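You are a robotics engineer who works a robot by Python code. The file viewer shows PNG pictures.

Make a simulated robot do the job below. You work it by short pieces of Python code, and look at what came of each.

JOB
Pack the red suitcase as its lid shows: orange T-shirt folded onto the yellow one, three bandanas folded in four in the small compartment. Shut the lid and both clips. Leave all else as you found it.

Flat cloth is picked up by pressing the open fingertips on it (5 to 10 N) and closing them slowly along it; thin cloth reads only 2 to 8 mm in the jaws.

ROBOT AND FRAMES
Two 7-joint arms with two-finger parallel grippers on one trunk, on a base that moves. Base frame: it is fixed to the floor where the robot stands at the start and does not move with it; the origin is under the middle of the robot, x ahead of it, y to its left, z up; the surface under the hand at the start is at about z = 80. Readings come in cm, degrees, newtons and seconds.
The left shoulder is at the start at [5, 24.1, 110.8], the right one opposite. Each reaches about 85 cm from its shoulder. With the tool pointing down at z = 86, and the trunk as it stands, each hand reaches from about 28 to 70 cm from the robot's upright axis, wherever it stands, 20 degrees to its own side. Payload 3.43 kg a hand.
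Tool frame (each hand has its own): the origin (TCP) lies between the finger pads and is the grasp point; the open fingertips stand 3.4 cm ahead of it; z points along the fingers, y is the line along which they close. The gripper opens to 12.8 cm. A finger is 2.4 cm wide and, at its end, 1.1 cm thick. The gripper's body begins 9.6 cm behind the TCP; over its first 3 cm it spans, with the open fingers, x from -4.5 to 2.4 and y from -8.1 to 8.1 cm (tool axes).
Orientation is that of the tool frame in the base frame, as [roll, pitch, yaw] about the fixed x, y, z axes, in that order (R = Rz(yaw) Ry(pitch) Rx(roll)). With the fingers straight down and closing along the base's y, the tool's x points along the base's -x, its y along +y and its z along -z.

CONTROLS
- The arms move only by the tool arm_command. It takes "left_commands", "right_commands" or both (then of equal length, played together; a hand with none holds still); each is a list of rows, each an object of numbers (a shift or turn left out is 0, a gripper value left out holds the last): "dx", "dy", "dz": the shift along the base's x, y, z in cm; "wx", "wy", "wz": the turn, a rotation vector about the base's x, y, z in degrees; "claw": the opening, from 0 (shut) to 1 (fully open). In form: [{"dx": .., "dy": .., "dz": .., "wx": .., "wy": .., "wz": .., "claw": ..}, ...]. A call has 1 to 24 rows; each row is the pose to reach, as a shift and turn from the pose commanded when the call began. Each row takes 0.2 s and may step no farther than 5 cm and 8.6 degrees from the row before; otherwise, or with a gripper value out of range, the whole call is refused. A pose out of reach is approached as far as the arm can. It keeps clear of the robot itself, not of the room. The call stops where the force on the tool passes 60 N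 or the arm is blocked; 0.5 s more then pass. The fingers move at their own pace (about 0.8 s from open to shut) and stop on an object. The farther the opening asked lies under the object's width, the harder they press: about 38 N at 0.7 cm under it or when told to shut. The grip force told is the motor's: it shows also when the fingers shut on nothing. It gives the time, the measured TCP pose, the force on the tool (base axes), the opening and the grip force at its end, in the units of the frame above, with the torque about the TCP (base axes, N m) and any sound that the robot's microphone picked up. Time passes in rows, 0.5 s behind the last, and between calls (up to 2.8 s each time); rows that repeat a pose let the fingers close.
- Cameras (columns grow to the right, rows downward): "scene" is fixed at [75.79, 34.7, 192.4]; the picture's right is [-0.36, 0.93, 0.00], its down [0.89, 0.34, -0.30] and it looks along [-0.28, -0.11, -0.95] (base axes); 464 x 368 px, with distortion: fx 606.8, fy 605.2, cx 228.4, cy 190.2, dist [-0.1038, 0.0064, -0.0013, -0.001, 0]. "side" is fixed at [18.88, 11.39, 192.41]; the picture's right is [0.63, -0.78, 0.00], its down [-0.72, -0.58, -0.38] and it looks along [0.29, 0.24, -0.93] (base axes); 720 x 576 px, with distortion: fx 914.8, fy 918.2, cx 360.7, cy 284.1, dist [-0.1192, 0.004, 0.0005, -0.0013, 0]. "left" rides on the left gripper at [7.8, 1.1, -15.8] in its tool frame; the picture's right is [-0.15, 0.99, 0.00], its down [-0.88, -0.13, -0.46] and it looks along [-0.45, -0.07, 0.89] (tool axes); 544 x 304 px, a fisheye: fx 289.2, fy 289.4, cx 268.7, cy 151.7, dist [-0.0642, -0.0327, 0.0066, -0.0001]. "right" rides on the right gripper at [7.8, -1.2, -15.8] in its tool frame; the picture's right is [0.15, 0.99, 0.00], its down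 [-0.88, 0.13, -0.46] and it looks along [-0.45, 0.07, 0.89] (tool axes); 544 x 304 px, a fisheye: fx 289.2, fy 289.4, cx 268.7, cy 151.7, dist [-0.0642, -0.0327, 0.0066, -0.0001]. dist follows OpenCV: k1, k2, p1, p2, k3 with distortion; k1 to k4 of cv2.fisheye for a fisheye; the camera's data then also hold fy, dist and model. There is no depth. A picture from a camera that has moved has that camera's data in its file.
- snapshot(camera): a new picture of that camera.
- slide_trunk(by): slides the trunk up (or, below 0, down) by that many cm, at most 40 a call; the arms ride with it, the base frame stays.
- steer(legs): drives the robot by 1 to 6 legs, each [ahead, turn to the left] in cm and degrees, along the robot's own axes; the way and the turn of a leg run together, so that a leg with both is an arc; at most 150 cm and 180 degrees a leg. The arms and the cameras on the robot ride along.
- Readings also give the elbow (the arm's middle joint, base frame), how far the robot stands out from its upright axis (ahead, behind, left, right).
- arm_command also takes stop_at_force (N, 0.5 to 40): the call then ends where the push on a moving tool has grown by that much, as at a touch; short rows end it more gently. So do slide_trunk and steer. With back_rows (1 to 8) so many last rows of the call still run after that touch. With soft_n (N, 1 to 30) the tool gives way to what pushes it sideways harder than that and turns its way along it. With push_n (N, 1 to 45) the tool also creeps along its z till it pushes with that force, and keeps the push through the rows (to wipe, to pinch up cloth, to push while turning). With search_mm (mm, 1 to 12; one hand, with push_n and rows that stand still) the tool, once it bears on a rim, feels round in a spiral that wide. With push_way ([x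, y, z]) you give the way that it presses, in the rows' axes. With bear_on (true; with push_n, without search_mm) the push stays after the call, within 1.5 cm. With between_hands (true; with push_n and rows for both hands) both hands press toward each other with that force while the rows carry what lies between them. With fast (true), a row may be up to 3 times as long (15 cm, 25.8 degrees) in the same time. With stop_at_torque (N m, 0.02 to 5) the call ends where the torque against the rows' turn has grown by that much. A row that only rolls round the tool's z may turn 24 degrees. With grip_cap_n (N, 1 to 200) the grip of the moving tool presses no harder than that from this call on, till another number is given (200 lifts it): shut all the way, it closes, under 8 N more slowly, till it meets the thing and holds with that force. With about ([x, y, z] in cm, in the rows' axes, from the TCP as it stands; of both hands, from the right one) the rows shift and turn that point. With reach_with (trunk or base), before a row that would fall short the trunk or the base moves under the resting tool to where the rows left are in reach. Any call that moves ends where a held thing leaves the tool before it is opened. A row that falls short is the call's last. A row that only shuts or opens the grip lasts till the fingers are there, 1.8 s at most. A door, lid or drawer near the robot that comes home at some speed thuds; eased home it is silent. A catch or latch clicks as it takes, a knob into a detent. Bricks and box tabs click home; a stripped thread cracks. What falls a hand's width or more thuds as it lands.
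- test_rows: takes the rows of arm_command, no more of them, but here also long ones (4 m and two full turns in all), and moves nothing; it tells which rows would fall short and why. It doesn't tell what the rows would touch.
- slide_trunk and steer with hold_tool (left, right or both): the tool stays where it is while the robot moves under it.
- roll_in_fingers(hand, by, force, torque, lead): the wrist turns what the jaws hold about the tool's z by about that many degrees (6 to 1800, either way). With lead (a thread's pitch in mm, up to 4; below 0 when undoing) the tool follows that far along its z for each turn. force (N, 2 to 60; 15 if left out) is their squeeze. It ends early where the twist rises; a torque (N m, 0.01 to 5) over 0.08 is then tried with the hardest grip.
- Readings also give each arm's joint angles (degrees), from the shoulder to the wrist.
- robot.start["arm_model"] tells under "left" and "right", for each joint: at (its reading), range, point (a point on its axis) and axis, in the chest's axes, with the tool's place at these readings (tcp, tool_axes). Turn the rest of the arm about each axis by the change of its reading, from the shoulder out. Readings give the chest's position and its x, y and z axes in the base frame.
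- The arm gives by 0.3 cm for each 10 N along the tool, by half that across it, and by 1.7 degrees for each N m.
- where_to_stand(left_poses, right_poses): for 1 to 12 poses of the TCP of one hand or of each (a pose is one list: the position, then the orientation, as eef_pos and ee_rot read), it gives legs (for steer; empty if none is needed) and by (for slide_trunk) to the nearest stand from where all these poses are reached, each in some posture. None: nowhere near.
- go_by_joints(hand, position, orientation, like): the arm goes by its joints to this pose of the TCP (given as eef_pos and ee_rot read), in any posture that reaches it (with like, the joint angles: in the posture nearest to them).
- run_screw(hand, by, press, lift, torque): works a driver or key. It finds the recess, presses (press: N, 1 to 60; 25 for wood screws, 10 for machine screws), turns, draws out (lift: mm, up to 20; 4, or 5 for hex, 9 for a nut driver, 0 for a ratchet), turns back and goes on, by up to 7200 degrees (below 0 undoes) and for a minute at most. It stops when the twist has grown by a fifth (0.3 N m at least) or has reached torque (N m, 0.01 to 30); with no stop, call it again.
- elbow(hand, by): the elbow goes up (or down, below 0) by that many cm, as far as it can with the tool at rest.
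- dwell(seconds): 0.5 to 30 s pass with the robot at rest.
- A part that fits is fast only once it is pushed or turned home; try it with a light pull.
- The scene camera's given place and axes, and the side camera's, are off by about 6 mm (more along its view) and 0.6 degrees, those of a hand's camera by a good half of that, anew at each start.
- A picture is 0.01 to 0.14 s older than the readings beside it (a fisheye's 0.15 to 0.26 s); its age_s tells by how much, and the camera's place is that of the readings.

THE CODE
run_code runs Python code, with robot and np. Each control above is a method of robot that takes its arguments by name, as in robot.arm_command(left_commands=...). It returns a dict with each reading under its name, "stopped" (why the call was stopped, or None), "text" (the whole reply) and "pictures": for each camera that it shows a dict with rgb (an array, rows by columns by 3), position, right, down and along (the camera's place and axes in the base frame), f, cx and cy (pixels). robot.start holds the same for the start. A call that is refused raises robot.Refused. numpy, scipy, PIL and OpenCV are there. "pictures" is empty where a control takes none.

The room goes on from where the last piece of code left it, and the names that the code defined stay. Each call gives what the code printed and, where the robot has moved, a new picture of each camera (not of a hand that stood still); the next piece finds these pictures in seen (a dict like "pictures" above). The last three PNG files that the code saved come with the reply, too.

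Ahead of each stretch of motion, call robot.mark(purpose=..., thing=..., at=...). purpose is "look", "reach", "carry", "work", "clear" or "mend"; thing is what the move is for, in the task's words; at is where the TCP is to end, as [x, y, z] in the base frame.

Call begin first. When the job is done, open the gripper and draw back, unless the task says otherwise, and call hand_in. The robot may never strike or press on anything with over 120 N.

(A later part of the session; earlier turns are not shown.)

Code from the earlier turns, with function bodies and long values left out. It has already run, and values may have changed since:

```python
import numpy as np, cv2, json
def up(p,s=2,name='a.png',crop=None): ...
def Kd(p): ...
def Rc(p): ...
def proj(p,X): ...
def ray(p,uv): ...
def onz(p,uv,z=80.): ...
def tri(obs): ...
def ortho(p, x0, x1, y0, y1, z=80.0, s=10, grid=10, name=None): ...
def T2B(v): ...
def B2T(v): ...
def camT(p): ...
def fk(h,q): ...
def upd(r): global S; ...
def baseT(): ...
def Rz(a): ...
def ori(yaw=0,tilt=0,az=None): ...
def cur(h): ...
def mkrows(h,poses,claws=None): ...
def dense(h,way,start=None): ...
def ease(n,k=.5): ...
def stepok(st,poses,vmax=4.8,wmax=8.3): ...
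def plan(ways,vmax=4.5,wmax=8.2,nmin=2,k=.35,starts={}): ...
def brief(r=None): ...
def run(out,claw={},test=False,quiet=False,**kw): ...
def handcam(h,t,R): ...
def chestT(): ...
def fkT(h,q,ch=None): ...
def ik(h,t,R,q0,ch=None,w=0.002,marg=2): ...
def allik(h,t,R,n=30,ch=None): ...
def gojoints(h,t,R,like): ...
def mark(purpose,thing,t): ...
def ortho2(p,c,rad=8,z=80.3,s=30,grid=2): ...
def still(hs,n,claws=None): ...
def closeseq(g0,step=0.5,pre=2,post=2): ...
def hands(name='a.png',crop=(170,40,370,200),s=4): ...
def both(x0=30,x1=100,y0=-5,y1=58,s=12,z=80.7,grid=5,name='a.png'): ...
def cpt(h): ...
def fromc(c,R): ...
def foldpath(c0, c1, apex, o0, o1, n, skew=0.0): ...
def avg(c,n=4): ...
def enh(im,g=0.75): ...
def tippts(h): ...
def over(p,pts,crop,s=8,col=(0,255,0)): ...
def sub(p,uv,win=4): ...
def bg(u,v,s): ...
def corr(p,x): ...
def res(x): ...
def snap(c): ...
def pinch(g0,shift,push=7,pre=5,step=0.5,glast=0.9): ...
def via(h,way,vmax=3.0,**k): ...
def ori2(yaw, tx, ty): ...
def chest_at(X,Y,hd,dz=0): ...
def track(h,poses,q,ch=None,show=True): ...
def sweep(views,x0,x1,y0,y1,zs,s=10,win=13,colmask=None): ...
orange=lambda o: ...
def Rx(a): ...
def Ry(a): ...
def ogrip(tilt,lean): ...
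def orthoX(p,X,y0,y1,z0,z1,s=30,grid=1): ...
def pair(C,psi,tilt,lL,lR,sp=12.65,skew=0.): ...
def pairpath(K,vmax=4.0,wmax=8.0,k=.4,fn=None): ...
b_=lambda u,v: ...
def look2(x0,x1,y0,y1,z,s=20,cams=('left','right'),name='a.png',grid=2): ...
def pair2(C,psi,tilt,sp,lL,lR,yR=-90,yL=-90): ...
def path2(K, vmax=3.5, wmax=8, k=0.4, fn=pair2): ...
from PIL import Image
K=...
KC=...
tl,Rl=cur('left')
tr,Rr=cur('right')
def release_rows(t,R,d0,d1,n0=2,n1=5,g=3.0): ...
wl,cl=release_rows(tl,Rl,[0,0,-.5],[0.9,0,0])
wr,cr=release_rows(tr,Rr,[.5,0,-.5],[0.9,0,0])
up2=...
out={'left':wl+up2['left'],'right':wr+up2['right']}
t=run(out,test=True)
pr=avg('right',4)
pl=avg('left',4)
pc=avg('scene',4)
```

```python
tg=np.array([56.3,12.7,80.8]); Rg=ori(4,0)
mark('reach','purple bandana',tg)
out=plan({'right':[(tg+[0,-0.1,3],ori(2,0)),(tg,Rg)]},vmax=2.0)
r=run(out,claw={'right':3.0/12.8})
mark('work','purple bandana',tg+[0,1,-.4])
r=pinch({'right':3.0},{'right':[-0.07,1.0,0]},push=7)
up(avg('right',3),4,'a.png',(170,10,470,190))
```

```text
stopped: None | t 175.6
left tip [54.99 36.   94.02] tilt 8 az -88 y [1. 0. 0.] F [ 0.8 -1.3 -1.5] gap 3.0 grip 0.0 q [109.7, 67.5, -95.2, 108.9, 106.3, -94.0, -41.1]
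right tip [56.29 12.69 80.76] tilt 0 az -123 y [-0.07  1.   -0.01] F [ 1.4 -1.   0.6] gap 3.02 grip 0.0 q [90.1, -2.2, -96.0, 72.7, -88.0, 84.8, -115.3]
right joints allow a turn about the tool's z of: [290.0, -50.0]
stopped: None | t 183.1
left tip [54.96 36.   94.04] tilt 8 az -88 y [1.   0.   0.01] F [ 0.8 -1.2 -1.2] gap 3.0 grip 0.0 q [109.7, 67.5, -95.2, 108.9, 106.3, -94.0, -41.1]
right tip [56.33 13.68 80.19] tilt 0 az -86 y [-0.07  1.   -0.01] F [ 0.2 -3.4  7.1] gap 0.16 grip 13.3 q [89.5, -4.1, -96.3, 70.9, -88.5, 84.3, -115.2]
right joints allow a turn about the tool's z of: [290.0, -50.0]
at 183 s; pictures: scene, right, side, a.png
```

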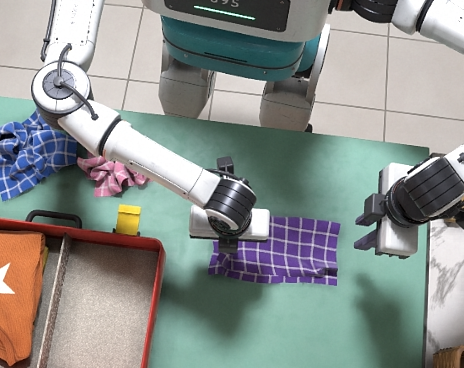

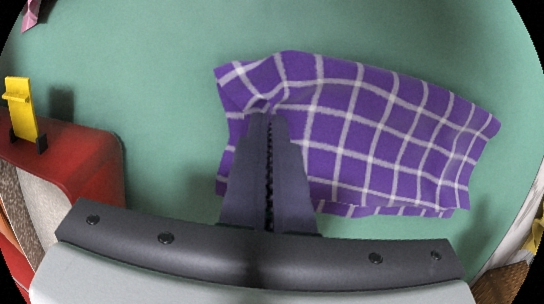

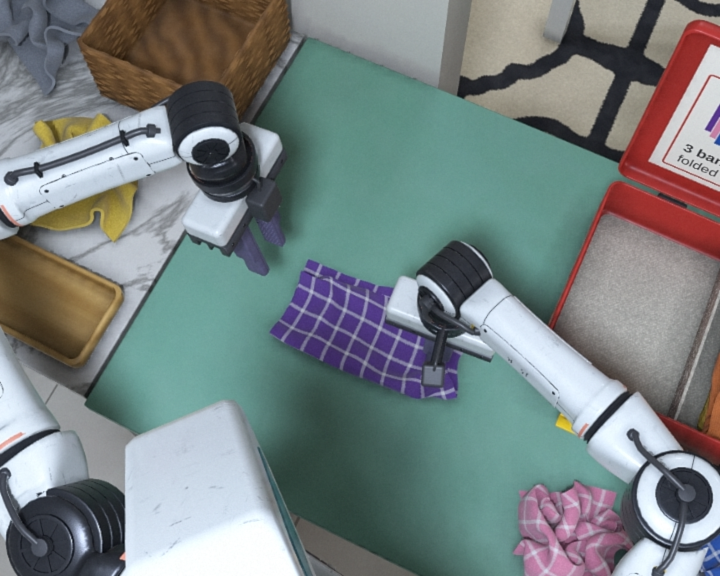

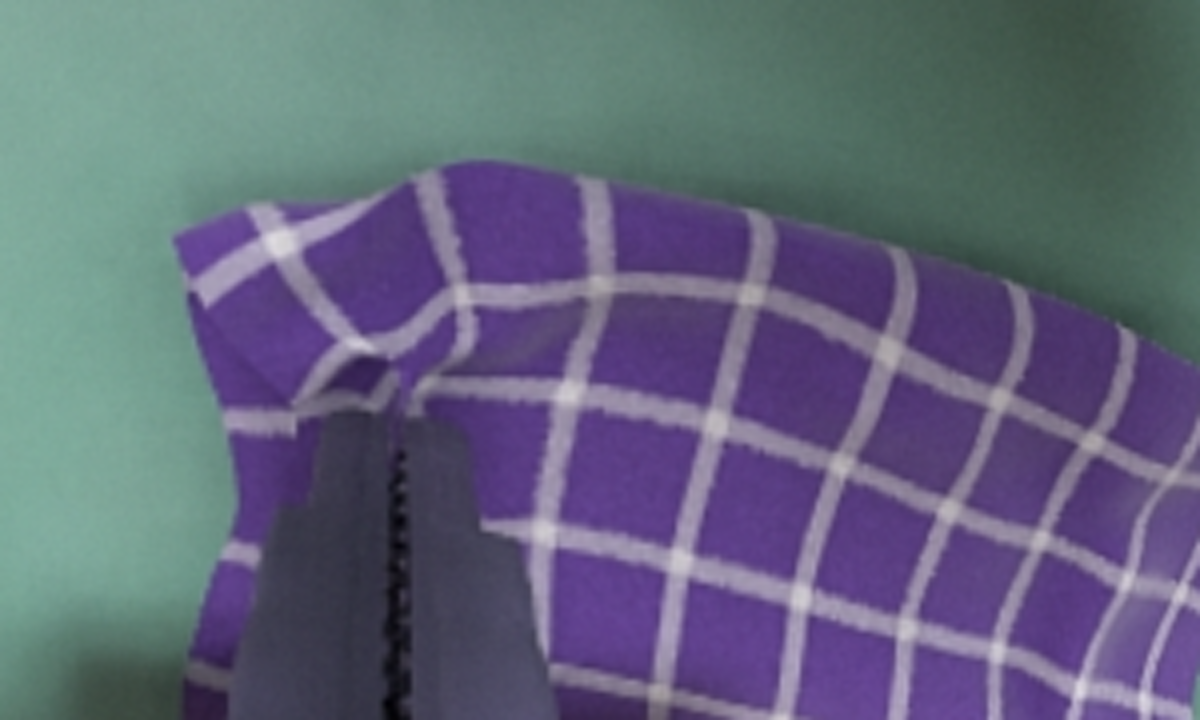

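```python
r=upd(robot.dwell(seconds=0.5)); brief(r)
pr=avg('right',4); pc=avg('scene',4); ps=avg('side',4)
Image.fromarray(enh(cv2.resize(np.rot90(pr['rgb'][40:225,195:380],2),None,fx=5,fy=5,interpolation=cv2.INTER_CUBIC))).save('a.png')
Image.fromarray(enh(cv2.resize(np.rot90(pc['rgb'][205:295,195:350],2),None,fx=8,fy=8,interpolation=cv2.INTER_CUBIC))).save('c.png')
Image.fromarray(enh(cv2.resize(ps['rgb'][300:420,380:500],None,fx=7,fy=7,interpolation=cv2.INTER_CUBIC))).save('b.png')
```

```text
stopped: None | t 183.6
left tip [54.96 36.   94.04] tilt 8 az -88 y [1.   0.   0.01] F [ 0.8 -1.3 -1.3] gap 3.0 grip 0.0 q [109.7, 67.5, -95.2, 108.9, 106.3, -94.0, -41.1]
right tip [56.33 13.68 80.19] tilt 0 az -86 y [-0.07  1.   -0.01] F [ 0.2 -3.4  7. ] gap 0.16 grip 13.3 q [89.5, -4.1, -96.3, 70.9, -88.5, 84.3, -115.2]
at 184 s; pictures: scene, side, a.png, c.png, b.png
```

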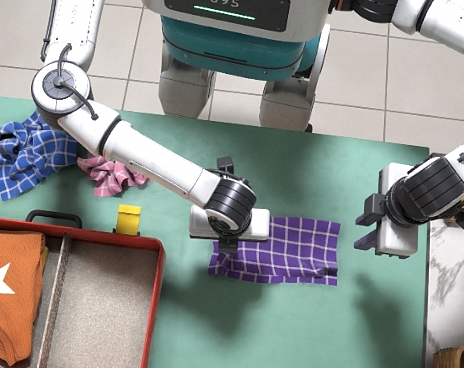

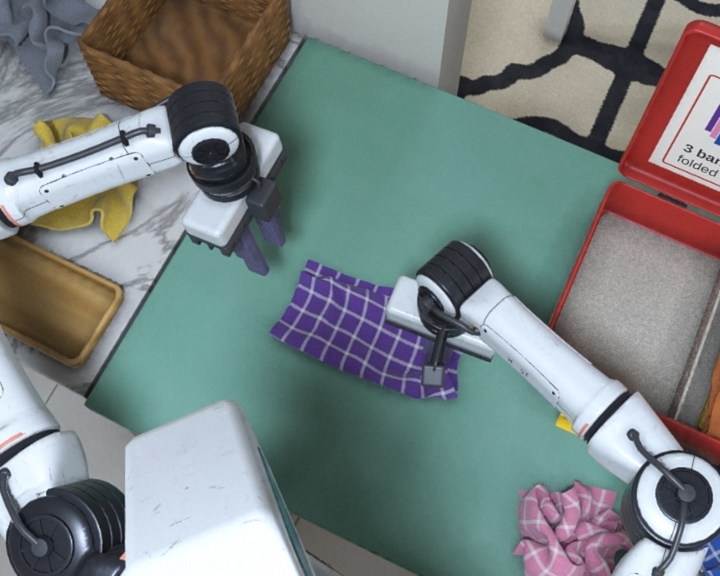

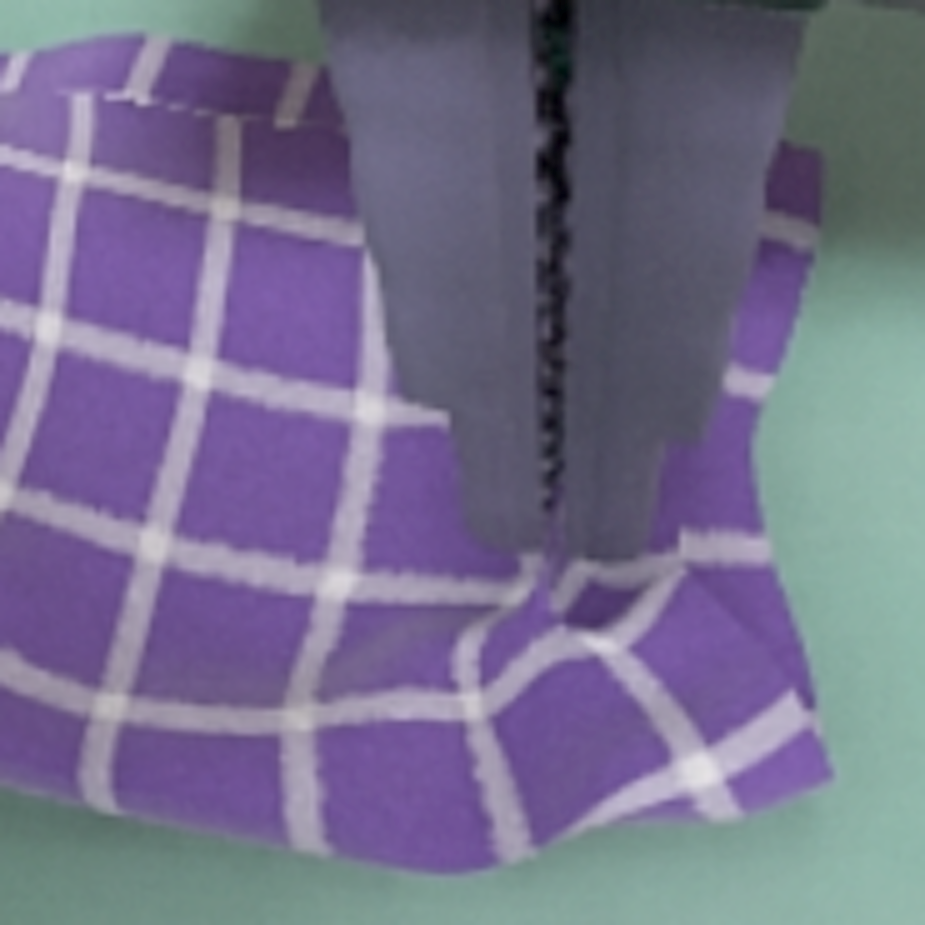

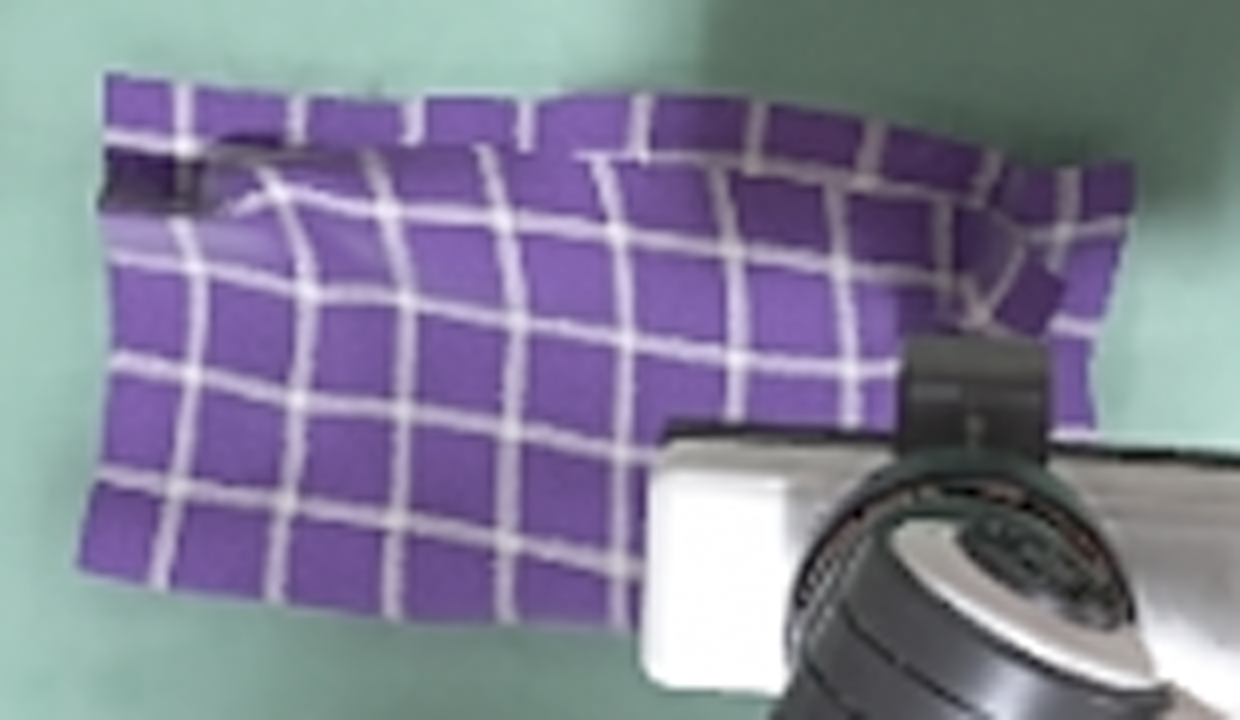

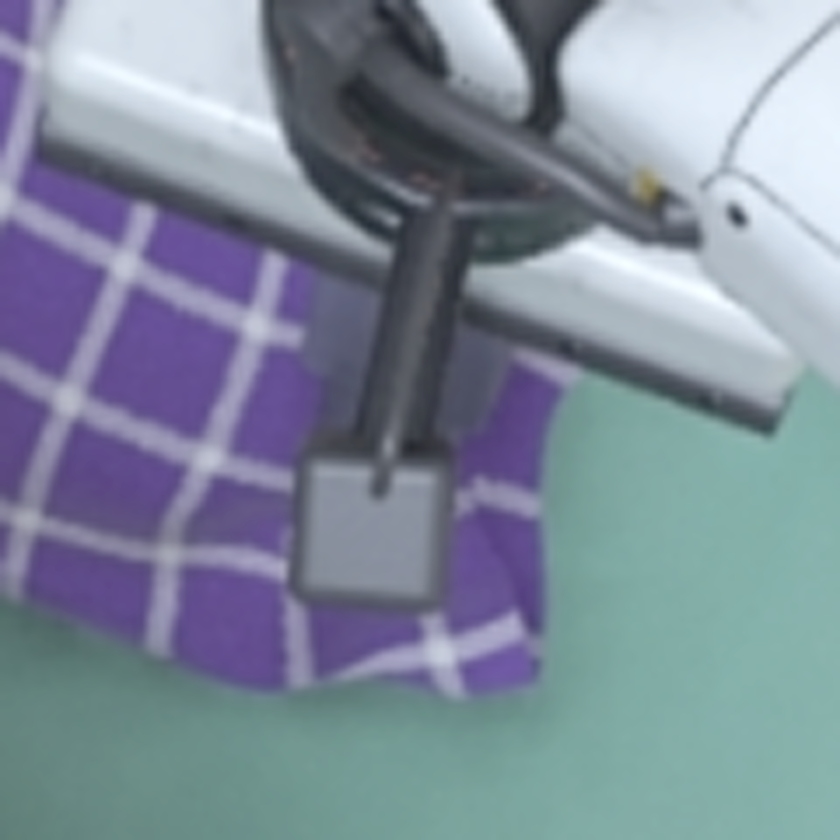

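```python
t0,R0r=cur('right')
tg=np.array([56.35,13.2,80.75])
mark('mend','purple bandana',tg)
way=[(t0+[0,0,.35],R0r),(t0+[0,0,.55],R0r),(np.r_[t0[:2]*.5+tg[:2]*.5,80.75],R0r),(tg,R0r),(tg,R0r)]
r=run({'right':way},claw={'right':[0,0,1.4/12.8,2.7/12.8,2.7/12.8]})
pr=avg('right',4); pc=avg('scene',4)
Image.fromarray(enh(cv2.resize(np.rot90(pr['rgb'][40:225,195:380],2),None,fx=5,fy=5,interpolation=cv2.INTER_CUBIC))).save('a.png')
Image.fromarray(enh(cv2.resize(np.rot90(pc['rgb'][205:295,195:350],2),None,fx=8,fy=8,interpolation=cv2.INTER_CUBIC))).save('c.png')
Image.fromarray(enh(ortho(pr,48,64,6,22,z=80.3,s=50,grid=1))).save('b.png')
```

```text
stopped: None | t 184.7
left tip [55.   35.99 94.04] tilt 8 az -88 y [1.   0.   0.01] F [ 0.7 -1.4 -1.1] gap 3.0 grip 0.1 q [109.8, 67.5, -95.2, 108.9, 106.3, -94.0, -41.1]
right tip [56.3  13.23 80.41] tilt 1 az -108 y [-0.07  1.   -0.01] F [-0.1 -1.4 -0.5] gap 2.66 grip 0.1 q [89.7, -3.3, -96.2, 71.7, -88.3, 84.6, -115.3]
right joints allow a turn about the tool's z of: [290.0, -50.0]
at 185 s; pictures: scene, right, side, a.png, c.png, b.png
```

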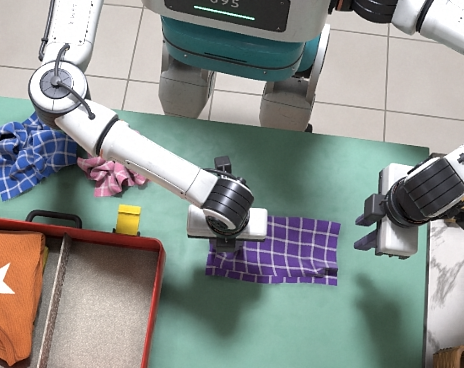

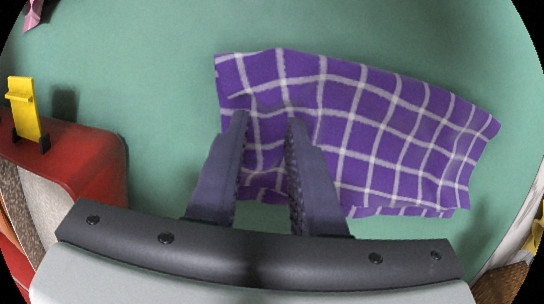

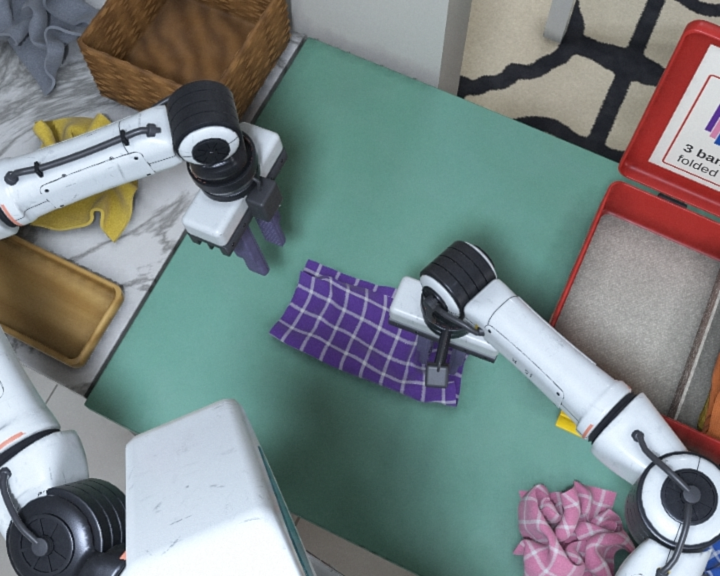

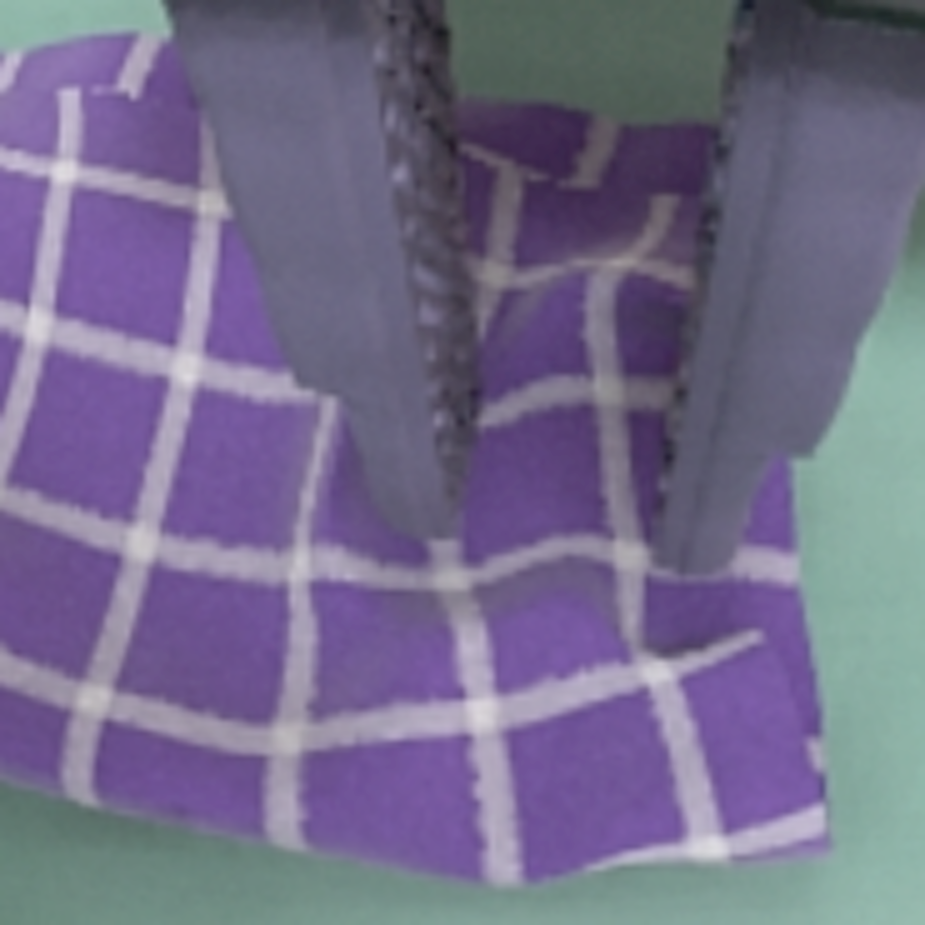

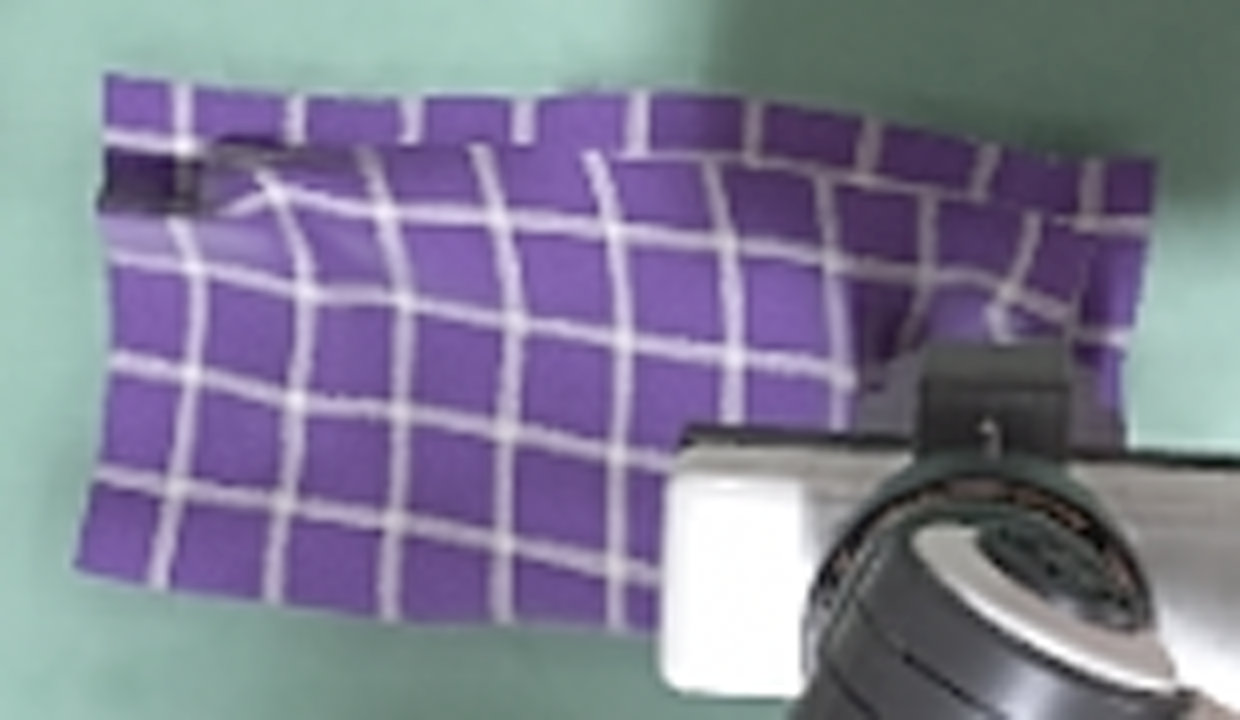

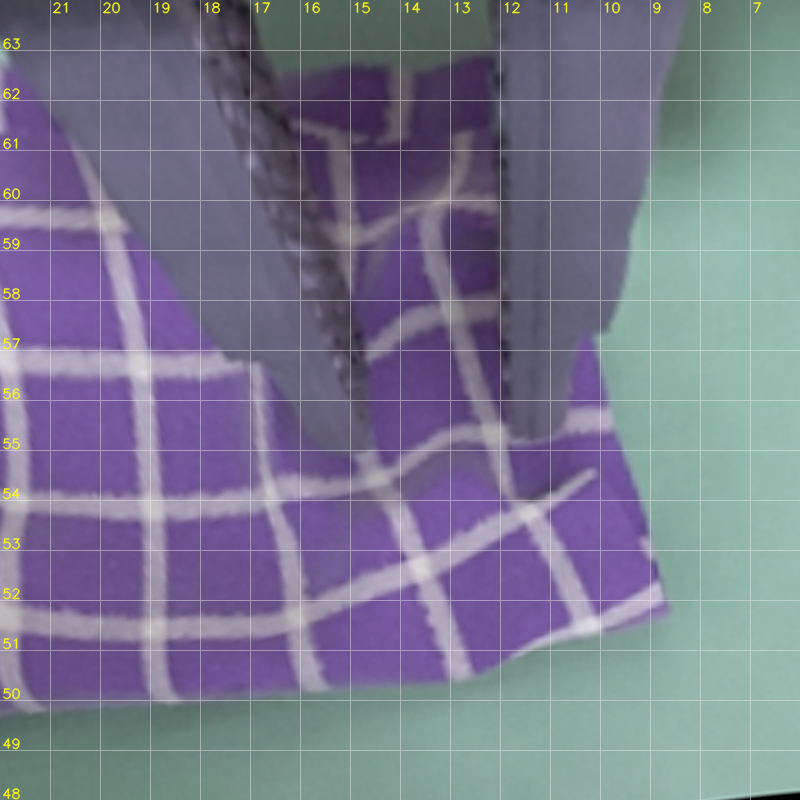

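```python
t0,R0r=cur('right')
tg=np.array([56.3,13.3,80.7])
mark('mend','purple bandana',tg+[0,2,-.5])
way=[(t0+[0,0,.6],R0r),(t0+[0,0,1.0],R0r),(np.r_[tg[:2],81.5],R0r),(np.r_[tg[:2],81.5],R0r),(np.r_[tg[:2],81.1],R0r),(tg,R0r)]
r=run({'right':way},claw={'right':[2.7/12.8,2.7/12.8,5/12.8,5/12.8,5/12.8,5/12.8]})
pr0=avg('right',2)
r=pinch({'right':5.0},{'right':[-0.14,2.05,0]},push=7,pre=4)
pr=avg('right',4); pc=avg('scene',4)
f=lambda p:cv2.resize(np.rot90(p['rgb'][40:225,195:380],2),None,fx=4,fy=4,interpolation=cv2.INTER_CUBIC)
Image.fromarray(enh(np.hstack([f(pr0),f(pr)]))).save('a.png')
Image.fromarray(enh(cv2.resize(np.rot90(pc['rgb'][205:295,195:350],2),None,fx=8,fy=8,interpolation=cv2.INTER_CUBIC))).save('c.png')
```

```text
stopped: None | t 186.3
left tip [54.99 36.   94.02] tilt 8 az -88 y [1. 0. 0.] F [ 0.7 -1.3 -1. ] gap 3.0 grip 0.1 q [109.7, 67.5, -95.2, 108.9, 106.3, -94.0, -41.1]
right tip [56.29 13.32 80.67] tilt 1 az -108 y [-0.07  1.   -0.01] F [-0.5 -1.4  0.9] gap 4.95 grip 0.0 q [90.0, -3.4, -96.0, 71.7, -88.1, 84.8, -115.3]
right joints allow a turn about the tool's z of: [290.0, -50.0]
stopped: None | t 190.3
left tip [54.95 35.99 94.05] tilt 8 az -88 y [1.   0.   0.01] F [ 0.7 -1.4 -1.2] gap 3.0 grip 0.1 q [109.7, 67.5, -95.2, 108.9, 106.3, -94.0, -41.1]
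right tip [56.18 15.33 80.19] tilt 0 az -158 y [-0.07  1.   -0.  ] F [-0.3 -2.9  7.6] gap 0.3 grip 37.9 q [89.1, -6.9, -96.1, 67.9, -88.3, 84.4, -115.3]
right joints allow a turn about the tool's z of: [290.0, -50.0]
at 190 s; pictures: scene, right, side, a.png, c.png
```

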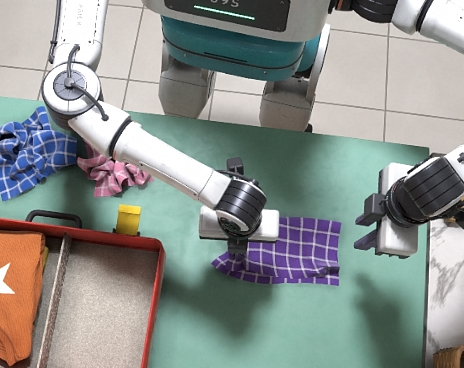

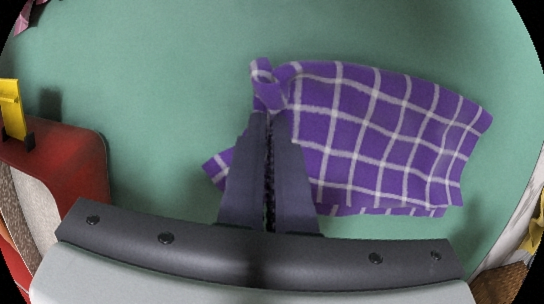

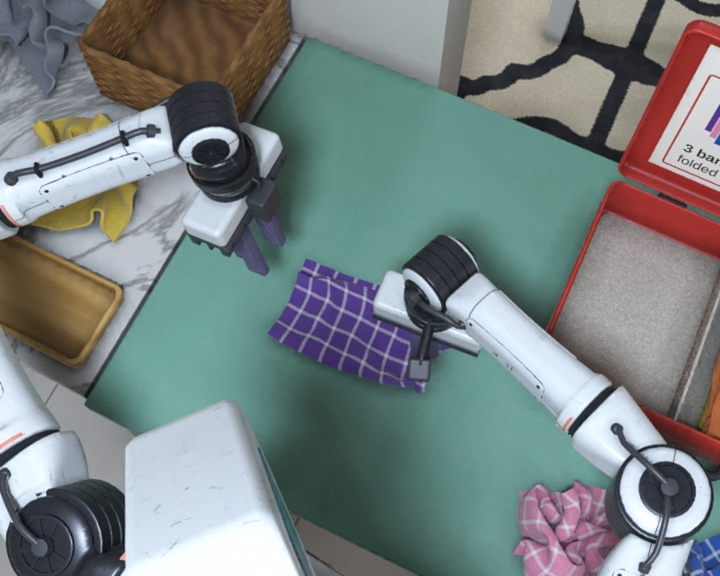

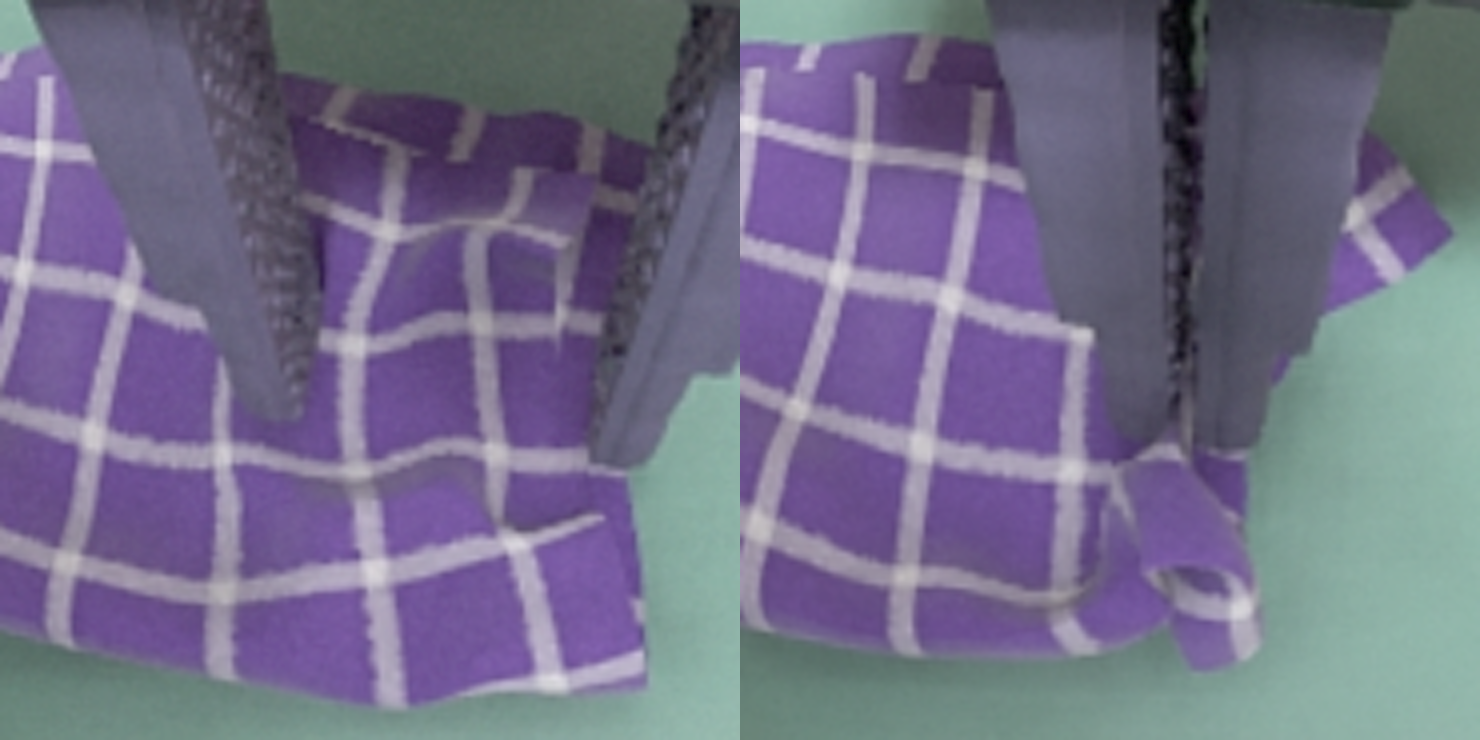

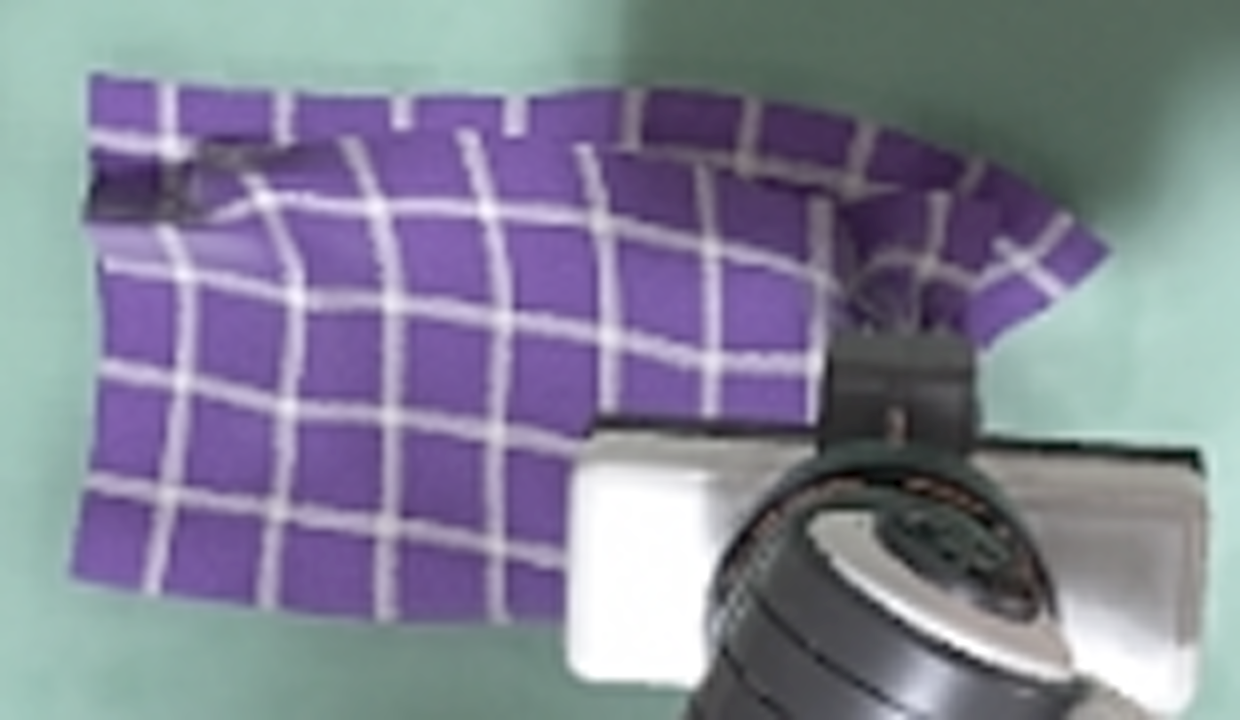

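```python
t0,R0r=cur('right')
tg=np.array([61.5,13,109.5])
out=plan({'right':[(t0+[0,1.5,5],R0r),(t0+[0,5,14],R0r),(t0+[1,5,22],ori(-5,2,0)),(tg,ori(-86,8,0))]},vmax=2.5,wmax=8)
t=run(out,test=True)
if 'every row' in t['text']:
    mark('carry','purple bandana',tg)
    r=run(out)
    pr=avg('right',3); pl=avg('left',3); ps=avg('side',3); pc=avg('scene',3)
    Image.fromarray(enh(np.hstack([cv2.resize(np.rot90(p['rgb'][0:220,150:400],2),None,fx=3.5,fy=3.5,interpolation=cv2.INTER_CUBIC) for p in (pl,pr)]))).save('a.png')
    up(ps,4,'b.png',(400,180,620,380)); up(pc,5,'c.png',(140,160,320,320))
```

```text
36 rows: right hand would fall short: row 6, 7, 8, 9, 10, 11, 12, 13, 14, 15, 16, 17, 18, 19, 20, 21 (row 6: the arm would meet the robot's body; short by 0.6 cm and 0.0 degrees; another posture of the arm reaches the last pose; with reach_with the robot looks for a place from which the rows are in reach)
at 190 s; pictures: scene, side
```

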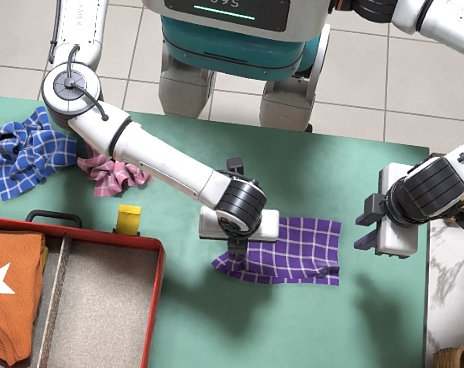

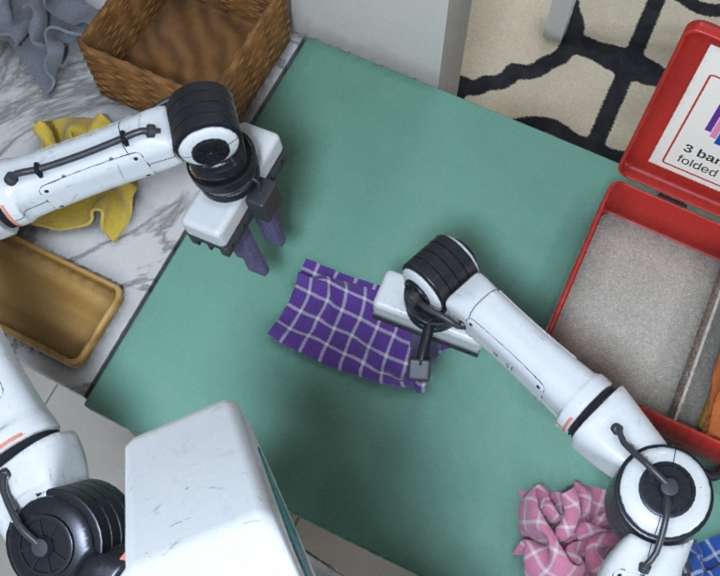

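```python
tg=np.array([61.5,11,109.5])
out=plan({'right':[(t0+[0,.7,5],ori2(4,0,3)),(t0+[0,1.5,14],ori2(4,2,9)),(t0+[1,.5,22],ori2(-8,5,10)),(tg,ori2(-86,10,5))]},vmax=2.8,wmax=8.2)
t=run(out,test=True)
if 'every row' in t['text']:
    mark('carry','purple bandana',tg)
    r=run(out)
    pr=avg('right',3); pl=avg('left',3); ps=avg('side',3); pc=avg('scene',3)
    Image.fromarray(enh(np.hstack([cv2.resize(np.rot90(p['rgb'][0:220,150:400],2),None,fx=3.5,fy=3.5,interpolation=cv2.INTER_CUBIC) for p in (pl,pr)]))).save('a.png')
    up(ps,4,'b.png',(400,180,620,380)); up(pc,5,'c.png',(140,160,320,320))
```

```text
31 rows: every row is in reach
stopped: None | t 197.6
left tip [55.   36.01 94.01] tilt 8 az -88 y [1. 0. 0.] F [-1.1 -0.6 -1. ] gap 3.0 grip 0.1 q [109.7, 67.5, -95.2, 108.9, 106.3, -94.0, -41.1]
right tip [ 61.55  10.99 109.47] tilt 11 az 27 y [0.98 0.06 0.18] F [-0.7 -1.6 -1.6] gap 0.3 grip 38.6 q [117.5, -1.9, -83.1, 56.3, -75.0, 99.6, -38.3]
right joints allow a turn about the tool's z of: [220.0, -130.0]
at 198 s; pictures: scene, right, side, a.png, b.png, c.png
```

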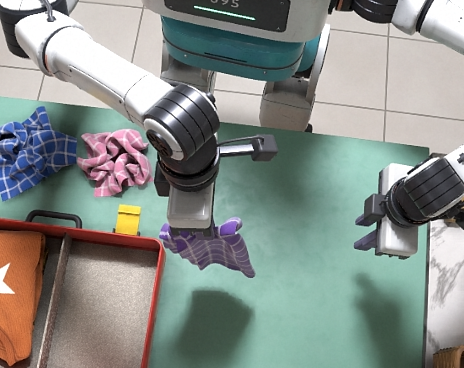

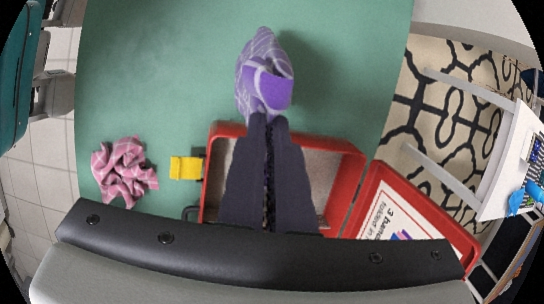

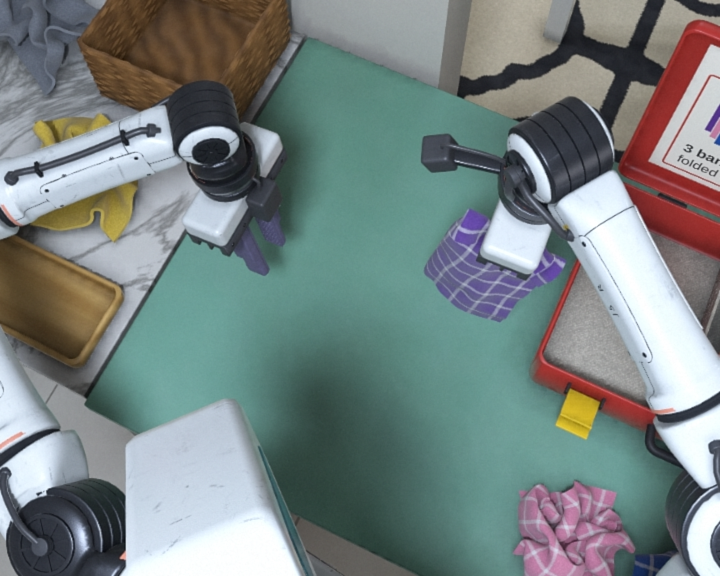

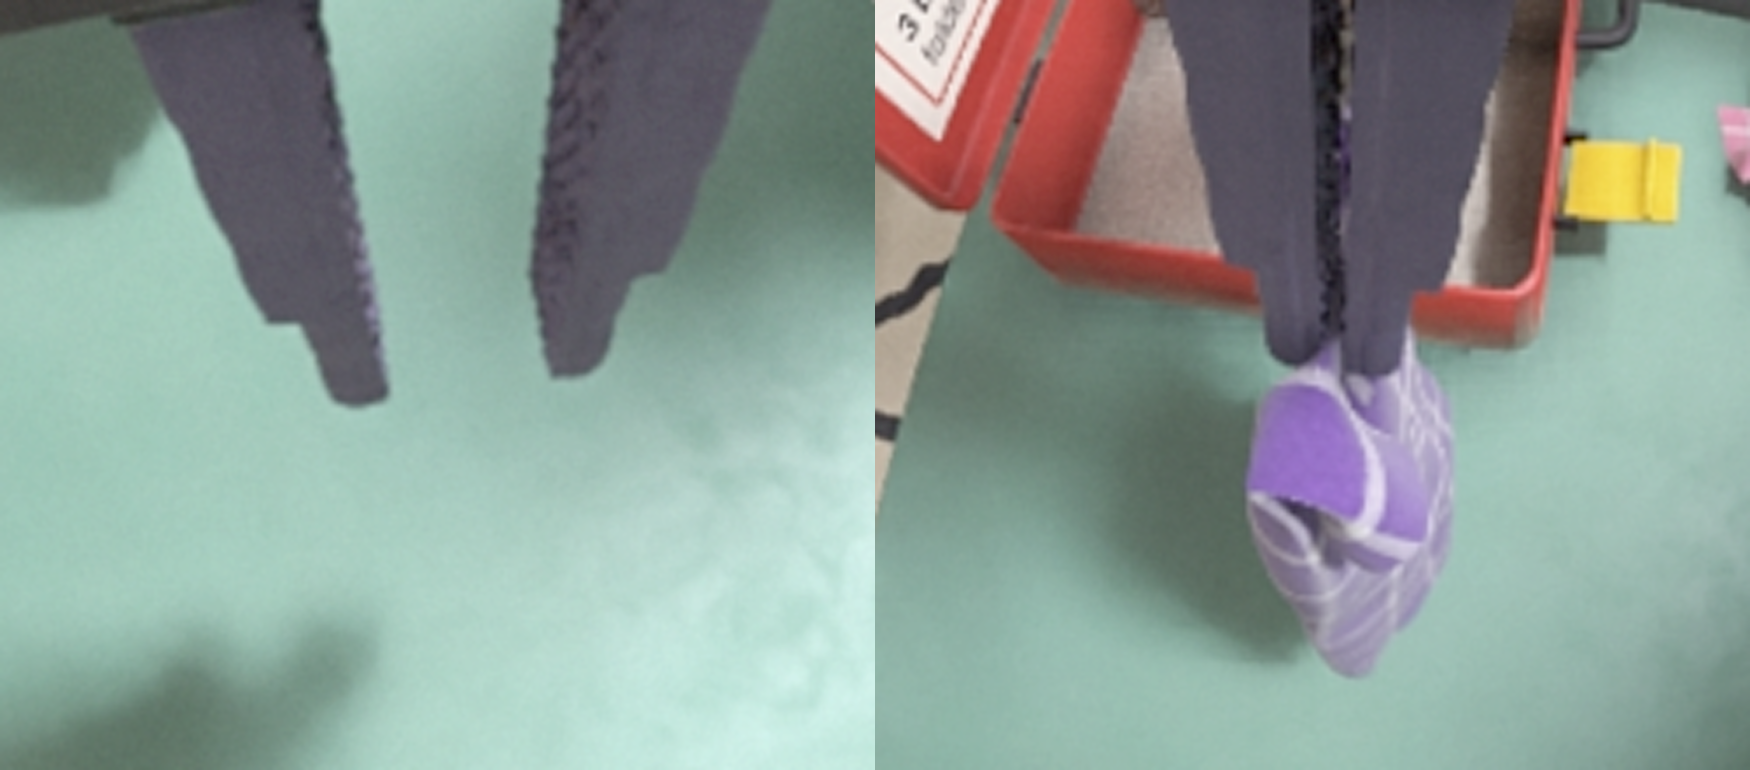

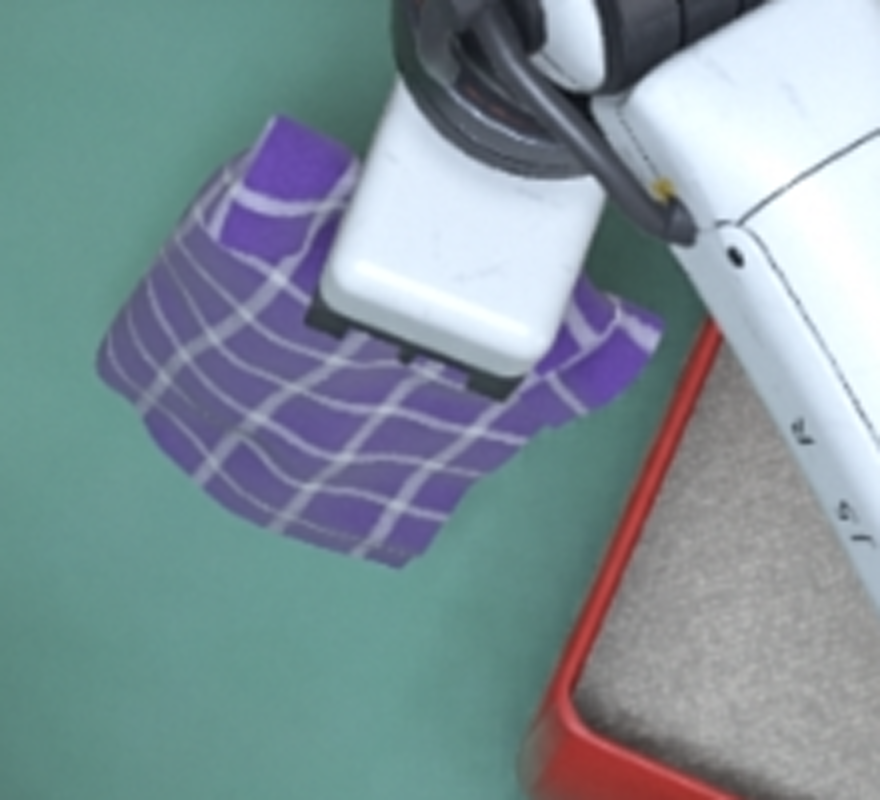

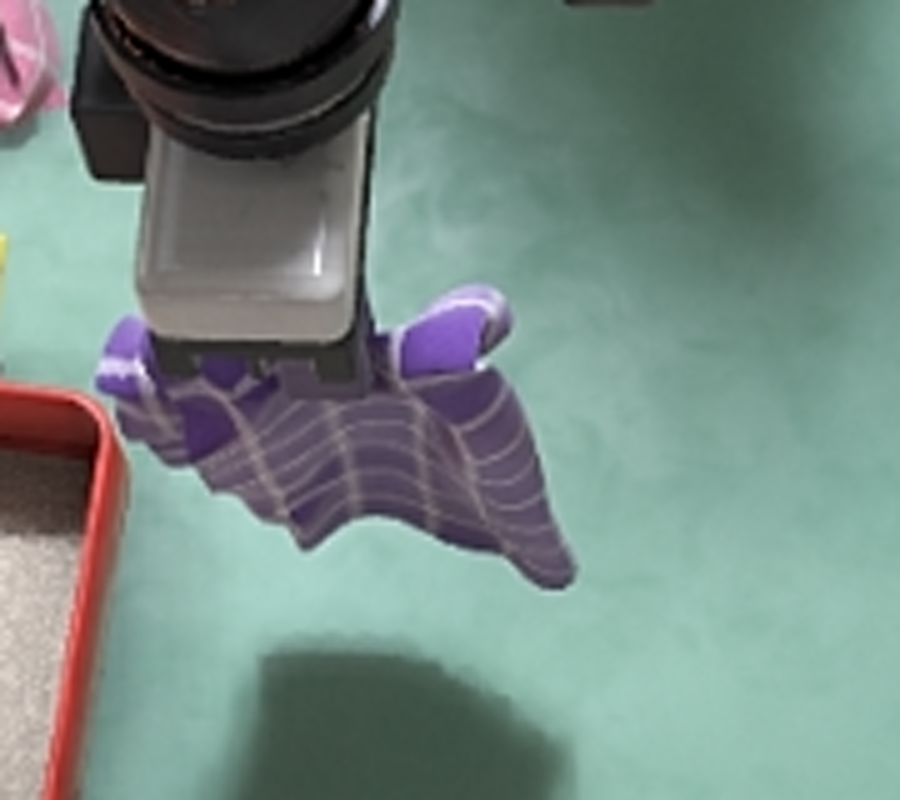

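```python
zs=lambda u,v:(400+(u+.5)/4-.5,180+(v+.5)/4-.5); zc=lambda u,v:(140+(u+.5)/5-.5,160+(v+.5)/5-.5)
print('crease bottom',tri([(ps,zs(100,365)),(pc,zc(570,575))]))
print('near open corner',tri([(ps,zs(405,568)),(pc,zc(215,490))]))
print('near open corner b',tri([(ps,zs(405,568)),(pc,zc(290,525))]))
print('top crease',tri([(ps,zs(278,117)),(pc,zc(480,370))]))
print('top open',tri([(ps,zs(662,318)),(pc,zc(100,385))]))
print('far open corner at z', [onz(pc,zc(308,548),z).round(1) for z in (89,90,91)])
print([onz(ps,zs(405,568),z).round(1) for z in (89,90,91)])
a,b=both(54,92,-20,8,s=18,z=80.8,grid=2,name='a.png')
```

```text
crease bottom (array([63.1118609 , 19.03862238, 89.01196595]), [0.02, 0.02])
near open corner (array([61.44580448,  7.26739772, 88.4991465 ]), [0.8, 0.8])
near open corner b (array([62.11330347,  8.57171423, 86.16382396]), [0.5, 0.5])
top crease (array([ 61.82627955,  15.30154704, 111.51091195]), [0.15, 0.15])
top open (array([ 62.72443709,   4.58680798, 107.88357798]), [0.08, 0.08])
far open corner at z [array([63.3, 10. , 89. ]), array([63.5, 10.1, 90. ]), array([63.6, 10.1, 91. ])]
[array([61.1,  8. , 89. ]), array([60.7,  8. , 90. ]), array([60.3,  8. , 91. ])]
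at 198 s; pictures: a.png
```

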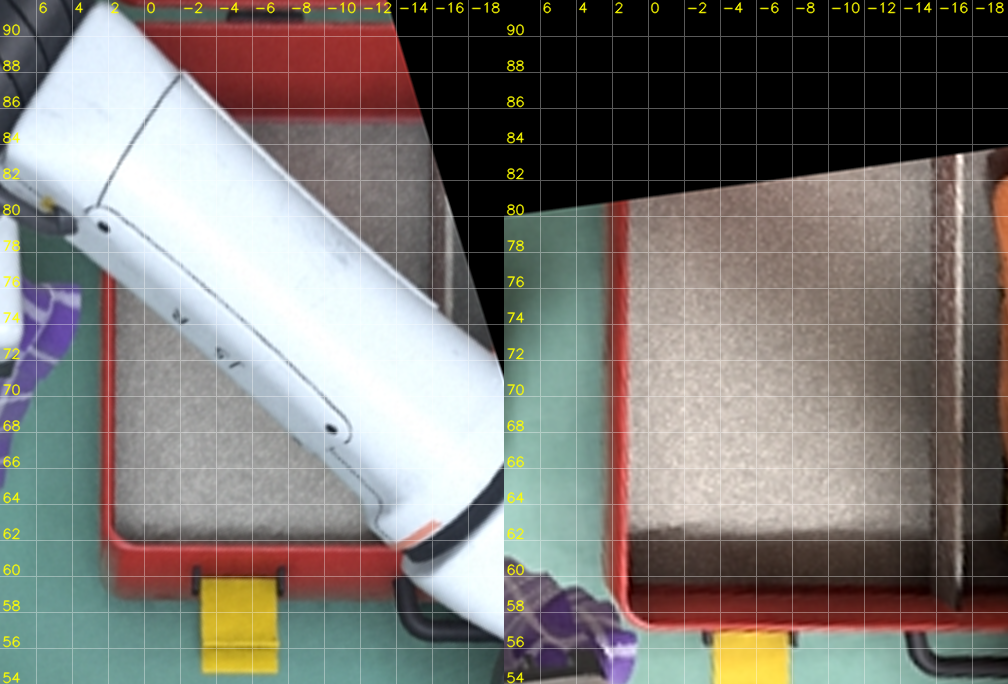

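```python
tg=np.array([62.8,-7.0,102.6])
out=plan({'right':[([62,4,111],ori2(-88,10,1)),([62.4,-5.5,110.8],ori2(-90,8,-3)),([62.5,-7,107.5],ori2(-90,7,-3)),(tg,ori2(-90,6,-3))]},vmax=2.0,wmax=8.2)
t=run(out,test=True)
if 'every row' in t['text']:
    mark('carry','purple bandana',tg)
    r=run(out)
    pr=avg('right',3); ps=avg('side',3); pc=avg('scene',3)
    Image.fromarray(enh(cv2.resize(np.rot90(pr['rgb'][0:220,150:400],2),None,fx=4,fy=4,interpolation=cv2.INTER_CUBIC))).save('a.png')
    up(ps,4,'b.png',(520,230,720,450)); up(pc,5,'c.png',(20,190,200,368))
```

```text
17 rows: every row is in reach
stopped: None | t 202.0
left tip [54.99 36.   94.01] tilt 8 az -88 y [1. 0. 0.] F [-0.5 -0.4 -0.3] gap 3.0 grip 0.1 q [109.7, 67.6, -95.2, 108.9, 106.3, -94.0, -41.1]
right tip [ 62.76  -7.01 102.57] tilt 7 az -28 y [0.99 0.   0.11] F [-0.6 -0.8  0.4] gap 0.3 grip 37.8 q [114.2, 20.3, -93.8, 72.6, -76.2, 99.3, -43.9]
right joints allow a turn about the tool's z of: [220.0, -130.0]
at 203 s; pictures: scene, right, side, a.png, b.png, c.png
```

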